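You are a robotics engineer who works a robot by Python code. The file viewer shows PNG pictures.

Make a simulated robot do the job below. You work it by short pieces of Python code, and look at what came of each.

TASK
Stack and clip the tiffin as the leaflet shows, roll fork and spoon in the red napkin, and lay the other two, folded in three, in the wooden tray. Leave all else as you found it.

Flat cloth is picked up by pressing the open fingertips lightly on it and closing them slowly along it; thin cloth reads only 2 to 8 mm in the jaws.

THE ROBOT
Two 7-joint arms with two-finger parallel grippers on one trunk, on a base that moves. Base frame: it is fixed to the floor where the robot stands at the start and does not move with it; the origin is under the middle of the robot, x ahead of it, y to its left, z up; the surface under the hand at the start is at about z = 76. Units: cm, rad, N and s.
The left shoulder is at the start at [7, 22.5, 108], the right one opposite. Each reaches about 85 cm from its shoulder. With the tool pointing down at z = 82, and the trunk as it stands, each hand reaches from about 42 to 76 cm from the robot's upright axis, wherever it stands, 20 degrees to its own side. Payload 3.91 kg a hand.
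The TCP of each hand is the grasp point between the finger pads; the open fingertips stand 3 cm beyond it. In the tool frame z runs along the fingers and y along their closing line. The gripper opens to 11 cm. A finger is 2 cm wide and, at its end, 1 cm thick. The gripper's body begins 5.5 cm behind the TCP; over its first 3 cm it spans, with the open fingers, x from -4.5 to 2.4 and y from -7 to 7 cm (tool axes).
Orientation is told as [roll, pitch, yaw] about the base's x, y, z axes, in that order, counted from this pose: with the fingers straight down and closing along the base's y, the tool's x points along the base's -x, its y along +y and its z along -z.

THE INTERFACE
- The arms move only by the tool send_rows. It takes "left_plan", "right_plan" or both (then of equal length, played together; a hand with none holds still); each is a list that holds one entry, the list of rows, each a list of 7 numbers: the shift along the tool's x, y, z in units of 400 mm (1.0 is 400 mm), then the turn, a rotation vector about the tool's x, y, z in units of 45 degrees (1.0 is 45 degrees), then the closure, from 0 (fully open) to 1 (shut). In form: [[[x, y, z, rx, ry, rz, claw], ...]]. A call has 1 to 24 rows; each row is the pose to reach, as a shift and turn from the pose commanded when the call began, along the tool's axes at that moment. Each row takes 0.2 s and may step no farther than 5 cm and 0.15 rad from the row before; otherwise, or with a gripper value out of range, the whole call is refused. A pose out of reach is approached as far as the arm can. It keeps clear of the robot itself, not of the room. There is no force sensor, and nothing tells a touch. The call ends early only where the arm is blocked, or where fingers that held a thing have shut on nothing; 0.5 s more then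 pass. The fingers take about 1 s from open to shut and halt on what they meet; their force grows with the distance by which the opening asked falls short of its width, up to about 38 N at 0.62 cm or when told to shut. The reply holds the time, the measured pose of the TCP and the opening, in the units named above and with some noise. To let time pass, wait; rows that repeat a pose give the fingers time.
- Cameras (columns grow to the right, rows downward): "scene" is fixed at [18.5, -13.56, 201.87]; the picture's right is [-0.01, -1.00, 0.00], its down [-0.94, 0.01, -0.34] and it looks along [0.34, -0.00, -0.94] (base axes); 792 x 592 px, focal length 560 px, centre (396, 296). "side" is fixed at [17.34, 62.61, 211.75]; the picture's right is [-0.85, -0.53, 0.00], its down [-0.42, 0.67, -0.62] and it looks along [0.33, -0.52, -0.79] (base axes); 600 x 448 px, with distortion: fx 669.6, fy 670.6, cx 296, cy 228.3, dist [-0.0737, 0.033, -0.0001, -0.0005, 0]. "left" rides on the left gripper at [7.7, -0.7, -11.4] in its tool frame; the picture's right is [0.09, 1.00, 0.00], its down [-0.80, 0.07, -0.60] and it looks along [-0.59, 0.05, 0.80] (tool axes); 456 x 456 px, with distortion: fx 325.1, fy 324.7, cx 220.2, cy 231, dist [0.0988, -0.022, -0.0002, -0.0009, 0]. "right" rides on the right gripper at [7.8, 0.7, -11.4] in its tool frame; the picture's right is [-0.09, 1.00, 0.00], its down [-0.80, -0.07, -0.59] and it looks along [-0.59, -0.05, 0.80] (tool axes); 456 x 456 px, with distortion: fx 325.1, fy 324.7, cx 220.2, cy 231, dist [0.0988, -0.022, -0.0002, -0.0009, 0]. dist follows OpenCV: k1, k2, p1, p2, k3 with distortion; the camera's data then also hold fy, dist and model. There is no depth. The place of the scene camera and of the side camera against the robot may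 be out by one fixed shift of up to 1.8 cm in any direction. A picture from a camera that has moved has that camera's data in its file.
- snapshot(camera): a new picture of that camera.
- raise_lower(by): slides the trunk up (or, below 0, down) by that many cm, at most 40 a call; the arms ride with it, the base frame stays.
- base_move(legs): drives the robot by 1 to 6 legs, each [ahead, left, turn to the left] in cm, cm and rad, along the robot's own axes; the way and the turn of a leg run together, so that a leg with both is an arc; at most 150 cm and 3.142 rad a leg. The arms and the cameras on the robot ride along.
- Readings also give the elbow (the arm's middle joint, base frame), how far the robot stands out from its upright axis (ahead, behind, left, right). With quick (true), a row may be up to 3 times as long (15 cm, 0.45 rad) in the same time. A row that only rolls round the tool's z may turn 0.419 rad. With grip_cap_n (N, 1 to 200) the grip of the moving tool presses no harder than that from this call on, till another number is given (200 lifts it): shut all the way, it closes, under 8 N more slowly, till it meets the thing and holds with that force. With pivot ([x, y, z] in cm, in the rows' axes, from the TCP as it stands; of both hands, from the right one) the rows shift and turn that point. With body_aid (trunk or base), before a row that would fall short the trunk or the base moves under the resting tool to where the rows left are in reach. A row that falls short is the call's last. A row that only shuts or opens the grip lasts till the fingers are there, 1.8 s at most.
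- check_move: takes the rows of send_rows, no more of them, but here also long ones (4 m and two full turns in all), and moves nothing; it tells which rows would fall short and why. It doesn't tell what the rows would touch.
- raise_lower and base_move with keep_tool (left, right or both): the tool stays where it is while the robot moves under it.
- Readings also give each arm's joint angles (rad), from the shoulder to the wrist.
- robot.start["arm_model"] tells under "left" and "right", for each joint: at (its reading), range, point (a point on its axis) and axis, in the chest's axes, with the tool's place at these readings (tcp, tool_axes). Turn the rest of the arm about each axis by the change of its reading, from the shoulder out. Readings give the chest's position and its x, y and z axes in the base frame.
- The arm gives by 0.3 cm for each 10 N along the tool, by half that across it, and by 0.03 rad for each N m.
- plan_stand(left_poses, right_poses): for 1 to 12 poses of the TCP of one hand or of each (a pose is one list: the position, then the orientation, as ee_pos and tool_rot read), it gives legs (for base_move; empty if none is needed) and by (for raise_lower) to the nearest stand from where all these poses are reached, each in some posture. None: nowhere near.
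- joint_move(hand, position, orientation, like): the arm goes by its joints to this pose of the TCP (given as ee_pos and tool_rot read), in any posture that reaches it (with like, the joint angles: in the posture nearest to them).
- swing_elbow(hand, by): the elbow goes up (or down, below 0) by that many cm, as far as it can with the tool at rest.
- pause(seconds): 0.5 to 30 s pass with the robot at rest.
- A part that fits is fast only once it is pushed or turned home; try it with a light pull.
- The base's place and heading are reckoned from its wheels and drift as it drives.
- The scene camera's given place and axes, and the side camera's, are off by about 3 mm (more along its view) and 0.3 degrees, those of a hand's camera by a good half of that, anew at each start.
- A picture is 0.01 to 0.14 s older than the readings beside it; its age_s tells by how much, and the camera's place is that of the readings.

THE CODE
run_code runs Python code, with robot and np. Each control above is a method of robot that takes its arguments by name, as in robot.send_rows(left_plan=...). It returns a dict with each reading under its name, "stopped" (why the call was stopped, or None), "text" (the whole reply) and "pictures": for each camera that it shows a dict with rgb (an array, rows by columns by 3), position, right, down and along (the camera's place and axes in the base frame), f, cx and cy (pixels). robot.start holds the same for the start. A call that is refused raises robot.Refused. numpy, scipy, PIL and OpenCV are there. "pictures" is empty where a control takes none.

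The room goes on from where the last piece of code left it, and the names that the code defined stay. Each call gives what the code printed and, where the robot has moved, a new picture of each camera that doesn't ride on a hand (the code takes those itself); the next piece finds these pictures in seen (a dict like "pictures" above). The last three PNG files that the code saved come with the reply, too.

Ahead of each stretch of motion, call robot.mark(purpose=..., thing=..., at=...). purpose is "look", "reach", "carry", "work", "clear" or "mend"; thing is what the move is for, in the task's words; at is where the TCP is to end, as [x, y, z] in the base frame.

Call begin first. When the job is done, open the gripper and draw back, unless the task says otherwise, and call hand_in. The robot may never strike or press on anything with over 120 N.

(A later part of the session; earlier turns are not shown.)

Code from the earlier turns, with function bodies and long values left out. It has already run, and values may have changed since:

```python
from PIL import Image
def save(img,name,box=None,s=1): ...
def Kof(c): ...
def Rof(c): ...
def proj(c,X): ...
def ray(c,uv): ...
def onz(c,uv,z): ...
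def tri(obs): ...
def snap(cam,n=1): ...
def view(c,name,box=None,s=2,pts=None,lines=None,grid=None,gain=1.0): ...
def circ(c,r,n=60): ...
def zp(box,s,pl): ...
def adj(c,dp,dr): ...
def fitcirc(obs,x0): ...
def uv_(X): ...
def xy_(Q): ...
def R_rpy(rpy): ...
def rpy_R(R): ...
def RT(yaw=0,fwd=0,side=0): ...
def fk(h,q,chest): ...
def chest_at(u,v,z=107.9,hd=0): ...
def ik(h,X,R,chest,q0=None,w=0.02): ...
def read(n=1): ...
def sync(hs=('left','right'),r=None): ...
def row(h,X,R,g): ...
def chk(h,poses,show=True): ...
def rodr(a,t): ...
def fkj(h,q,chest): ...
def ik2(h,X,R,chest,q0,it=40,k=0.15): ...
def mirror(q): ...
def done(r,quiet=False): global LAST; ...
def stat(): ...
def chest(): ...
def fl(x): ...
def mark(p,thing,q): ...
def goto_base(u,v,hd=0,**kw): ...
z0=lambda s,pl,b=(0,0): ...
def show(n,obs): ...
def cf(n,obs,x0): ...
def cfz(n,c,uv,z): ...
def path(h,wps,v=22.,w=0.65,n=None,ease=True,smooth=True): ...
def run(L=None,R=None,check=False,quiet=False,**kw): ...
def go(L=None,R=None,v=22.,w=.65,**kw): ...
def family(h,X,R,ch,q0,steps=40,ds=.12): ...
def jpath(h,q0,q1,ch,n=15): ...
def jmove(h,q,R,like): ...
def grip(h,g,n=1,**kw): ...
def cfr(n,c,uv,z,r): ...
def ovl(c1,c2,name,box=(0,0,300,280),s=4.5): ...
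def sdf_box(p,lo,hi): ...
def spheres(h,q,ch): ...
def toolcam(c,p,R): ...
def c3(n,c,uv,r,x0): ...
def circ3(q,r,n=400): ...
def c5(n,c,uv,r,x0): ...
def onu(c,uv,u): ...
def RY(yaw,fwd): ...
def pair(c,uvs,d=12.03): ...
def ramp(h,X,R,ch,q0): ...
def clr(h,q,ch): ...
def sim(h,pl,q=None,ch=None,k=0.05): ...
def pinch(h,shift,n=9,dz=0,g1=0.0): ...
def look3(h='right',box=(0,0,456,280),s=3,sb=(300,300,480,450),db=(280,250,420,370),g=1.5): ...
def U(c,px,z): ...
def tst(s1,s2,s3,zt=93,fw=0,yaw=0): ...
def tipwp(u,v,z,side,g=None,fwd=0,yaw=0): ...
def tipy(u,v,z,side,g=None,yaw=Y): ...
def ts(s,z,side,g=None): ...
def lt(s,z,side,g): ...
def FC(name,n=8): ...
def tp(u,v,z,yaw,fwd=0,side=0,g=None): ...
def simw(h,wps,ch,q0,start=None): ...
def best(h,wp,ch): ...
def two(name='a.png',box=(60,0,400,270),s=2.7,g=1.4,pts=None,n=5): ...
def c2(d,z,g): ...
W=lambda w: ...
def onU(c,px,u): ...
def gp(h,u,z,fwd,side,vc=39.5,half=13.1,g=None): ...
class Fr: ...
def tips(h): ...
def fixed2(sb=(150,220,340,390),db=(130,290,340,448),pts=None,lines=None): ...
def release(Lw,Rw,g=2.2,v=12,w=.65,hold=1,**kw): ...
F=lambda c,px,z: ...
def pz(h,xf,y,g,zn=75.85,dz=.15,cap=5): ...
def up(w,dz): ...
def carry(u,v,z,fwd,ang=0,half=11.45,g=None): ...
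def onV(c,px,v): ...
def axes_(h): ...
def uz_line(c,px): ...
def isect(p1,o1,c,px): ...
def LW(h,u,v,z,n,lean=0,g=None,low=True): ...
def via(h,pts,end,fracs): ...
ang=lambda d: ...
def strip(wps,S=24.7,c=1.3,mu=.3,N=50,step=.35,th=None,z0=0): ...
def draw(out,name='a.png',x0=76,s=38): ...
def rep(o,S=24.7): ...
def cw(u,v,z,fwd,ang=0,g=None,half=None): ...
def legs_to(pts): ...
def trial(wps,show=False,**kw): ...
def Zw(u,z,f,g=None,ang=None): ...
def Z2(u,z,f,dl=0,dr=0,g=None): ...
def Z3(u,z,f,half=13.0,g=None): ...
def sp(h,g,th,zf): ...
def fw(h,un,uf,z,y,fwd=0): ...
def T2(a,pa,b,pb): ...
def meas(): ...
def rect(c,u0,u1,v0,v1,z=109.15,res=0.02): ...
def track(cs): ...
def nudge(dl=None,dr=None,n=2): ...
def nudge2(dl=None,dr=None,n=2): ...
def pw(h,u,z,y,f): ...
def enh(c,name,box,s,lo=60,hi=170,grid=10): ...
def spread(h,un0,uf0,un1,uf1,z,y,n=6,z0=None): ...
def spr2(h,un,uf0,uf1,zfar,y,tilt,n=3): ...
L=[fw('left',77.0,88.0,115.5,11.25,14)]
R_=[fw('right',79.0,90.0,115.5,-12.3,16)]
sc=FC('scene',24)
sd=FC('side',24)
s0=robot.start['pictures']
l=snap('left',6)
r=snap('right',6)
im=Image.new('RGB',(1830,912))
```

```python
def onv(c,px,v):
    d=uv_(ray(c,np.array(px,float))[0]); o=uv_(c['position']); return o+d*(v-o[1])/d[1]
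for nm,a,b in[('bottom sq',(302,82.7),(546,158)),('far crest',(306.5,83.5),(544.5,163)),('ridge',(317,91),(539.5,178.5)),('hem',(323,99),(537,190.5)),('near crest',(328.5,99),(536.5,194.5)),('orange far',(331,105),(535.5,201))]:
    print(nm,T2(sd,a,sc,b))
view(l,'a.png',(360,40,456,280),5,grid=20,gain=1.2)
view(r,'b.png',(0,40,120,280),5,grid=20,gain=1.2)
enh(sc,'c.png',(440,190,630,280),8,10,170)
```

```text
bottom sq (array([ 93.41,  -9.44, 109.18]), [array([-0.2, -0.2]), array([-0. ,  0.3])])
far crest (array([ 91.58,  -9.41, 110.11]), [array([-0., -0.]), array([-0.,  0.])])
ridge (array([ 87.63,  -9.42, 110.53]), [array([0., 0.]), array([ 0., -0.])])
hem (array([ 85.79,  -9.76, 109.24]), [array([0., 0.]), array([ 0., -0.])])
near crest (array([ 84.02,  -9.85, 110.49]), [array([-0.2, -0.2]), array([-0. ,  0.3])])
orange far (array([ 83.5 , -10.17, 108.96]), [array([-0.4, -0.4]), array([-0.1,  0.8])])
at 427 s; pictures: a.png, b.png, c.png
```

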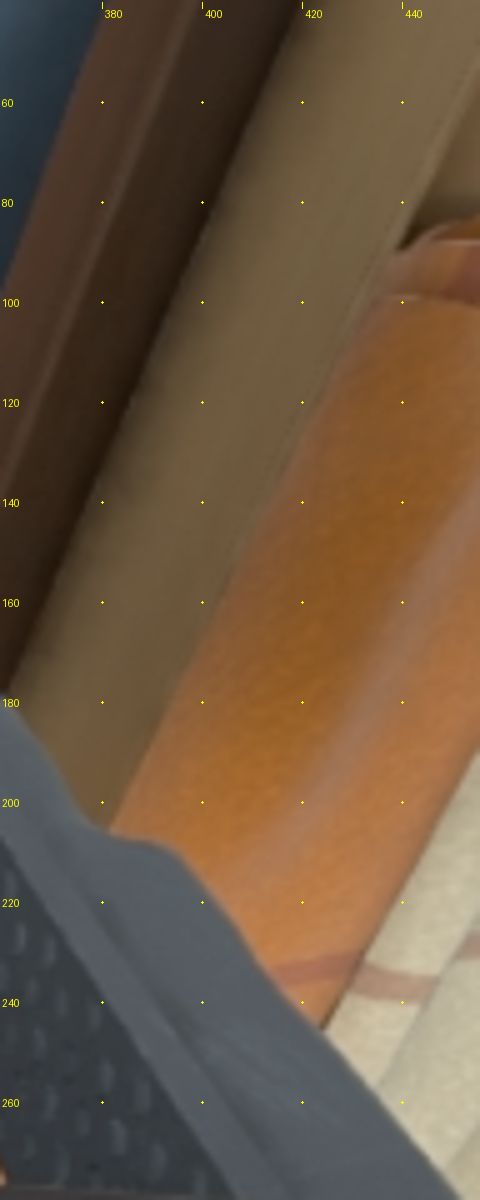

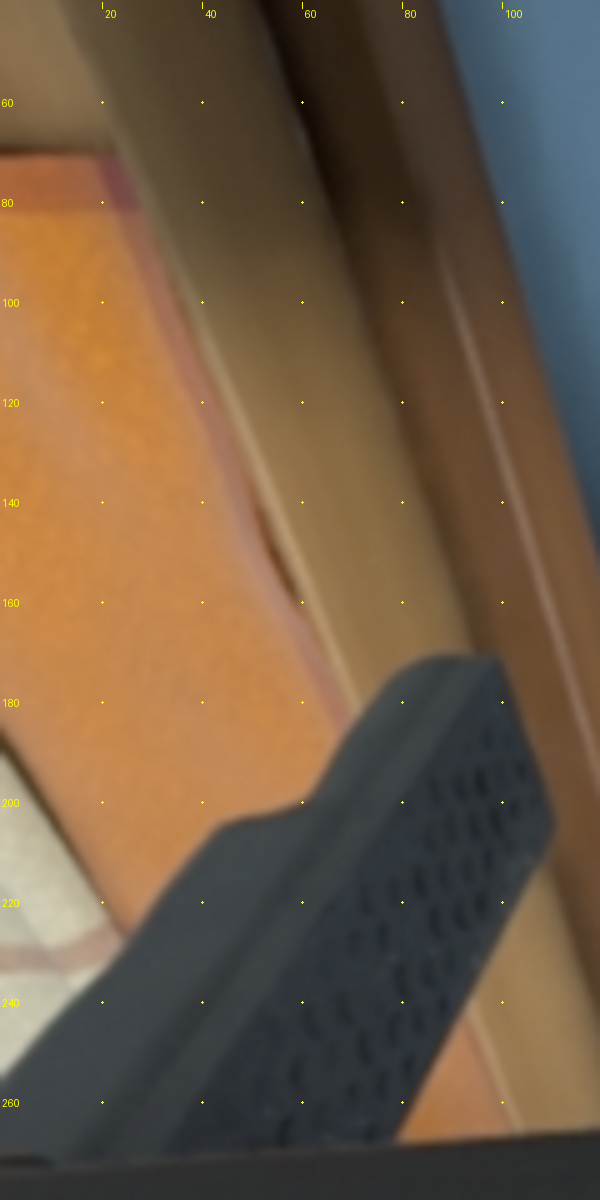

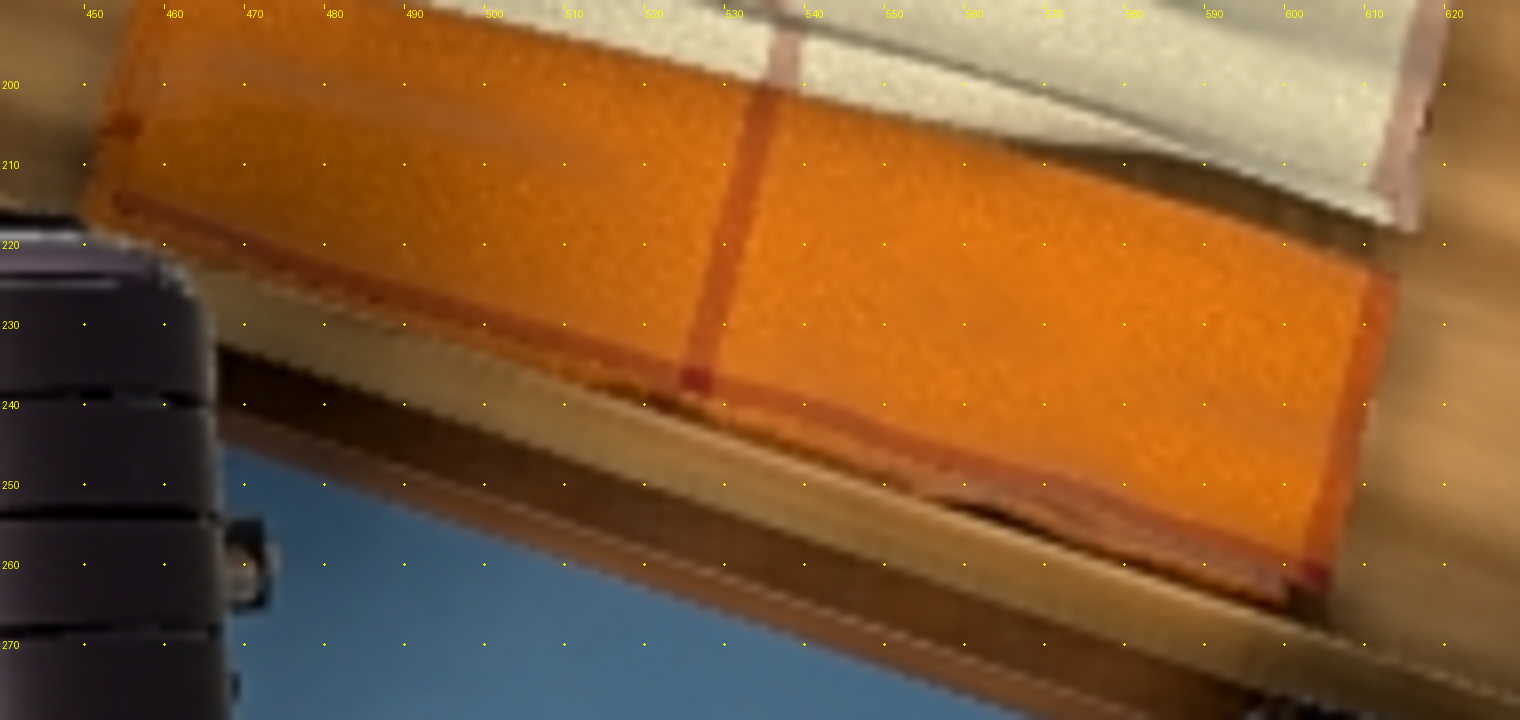

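Request:
hand_in()

```text
Handed in.
```

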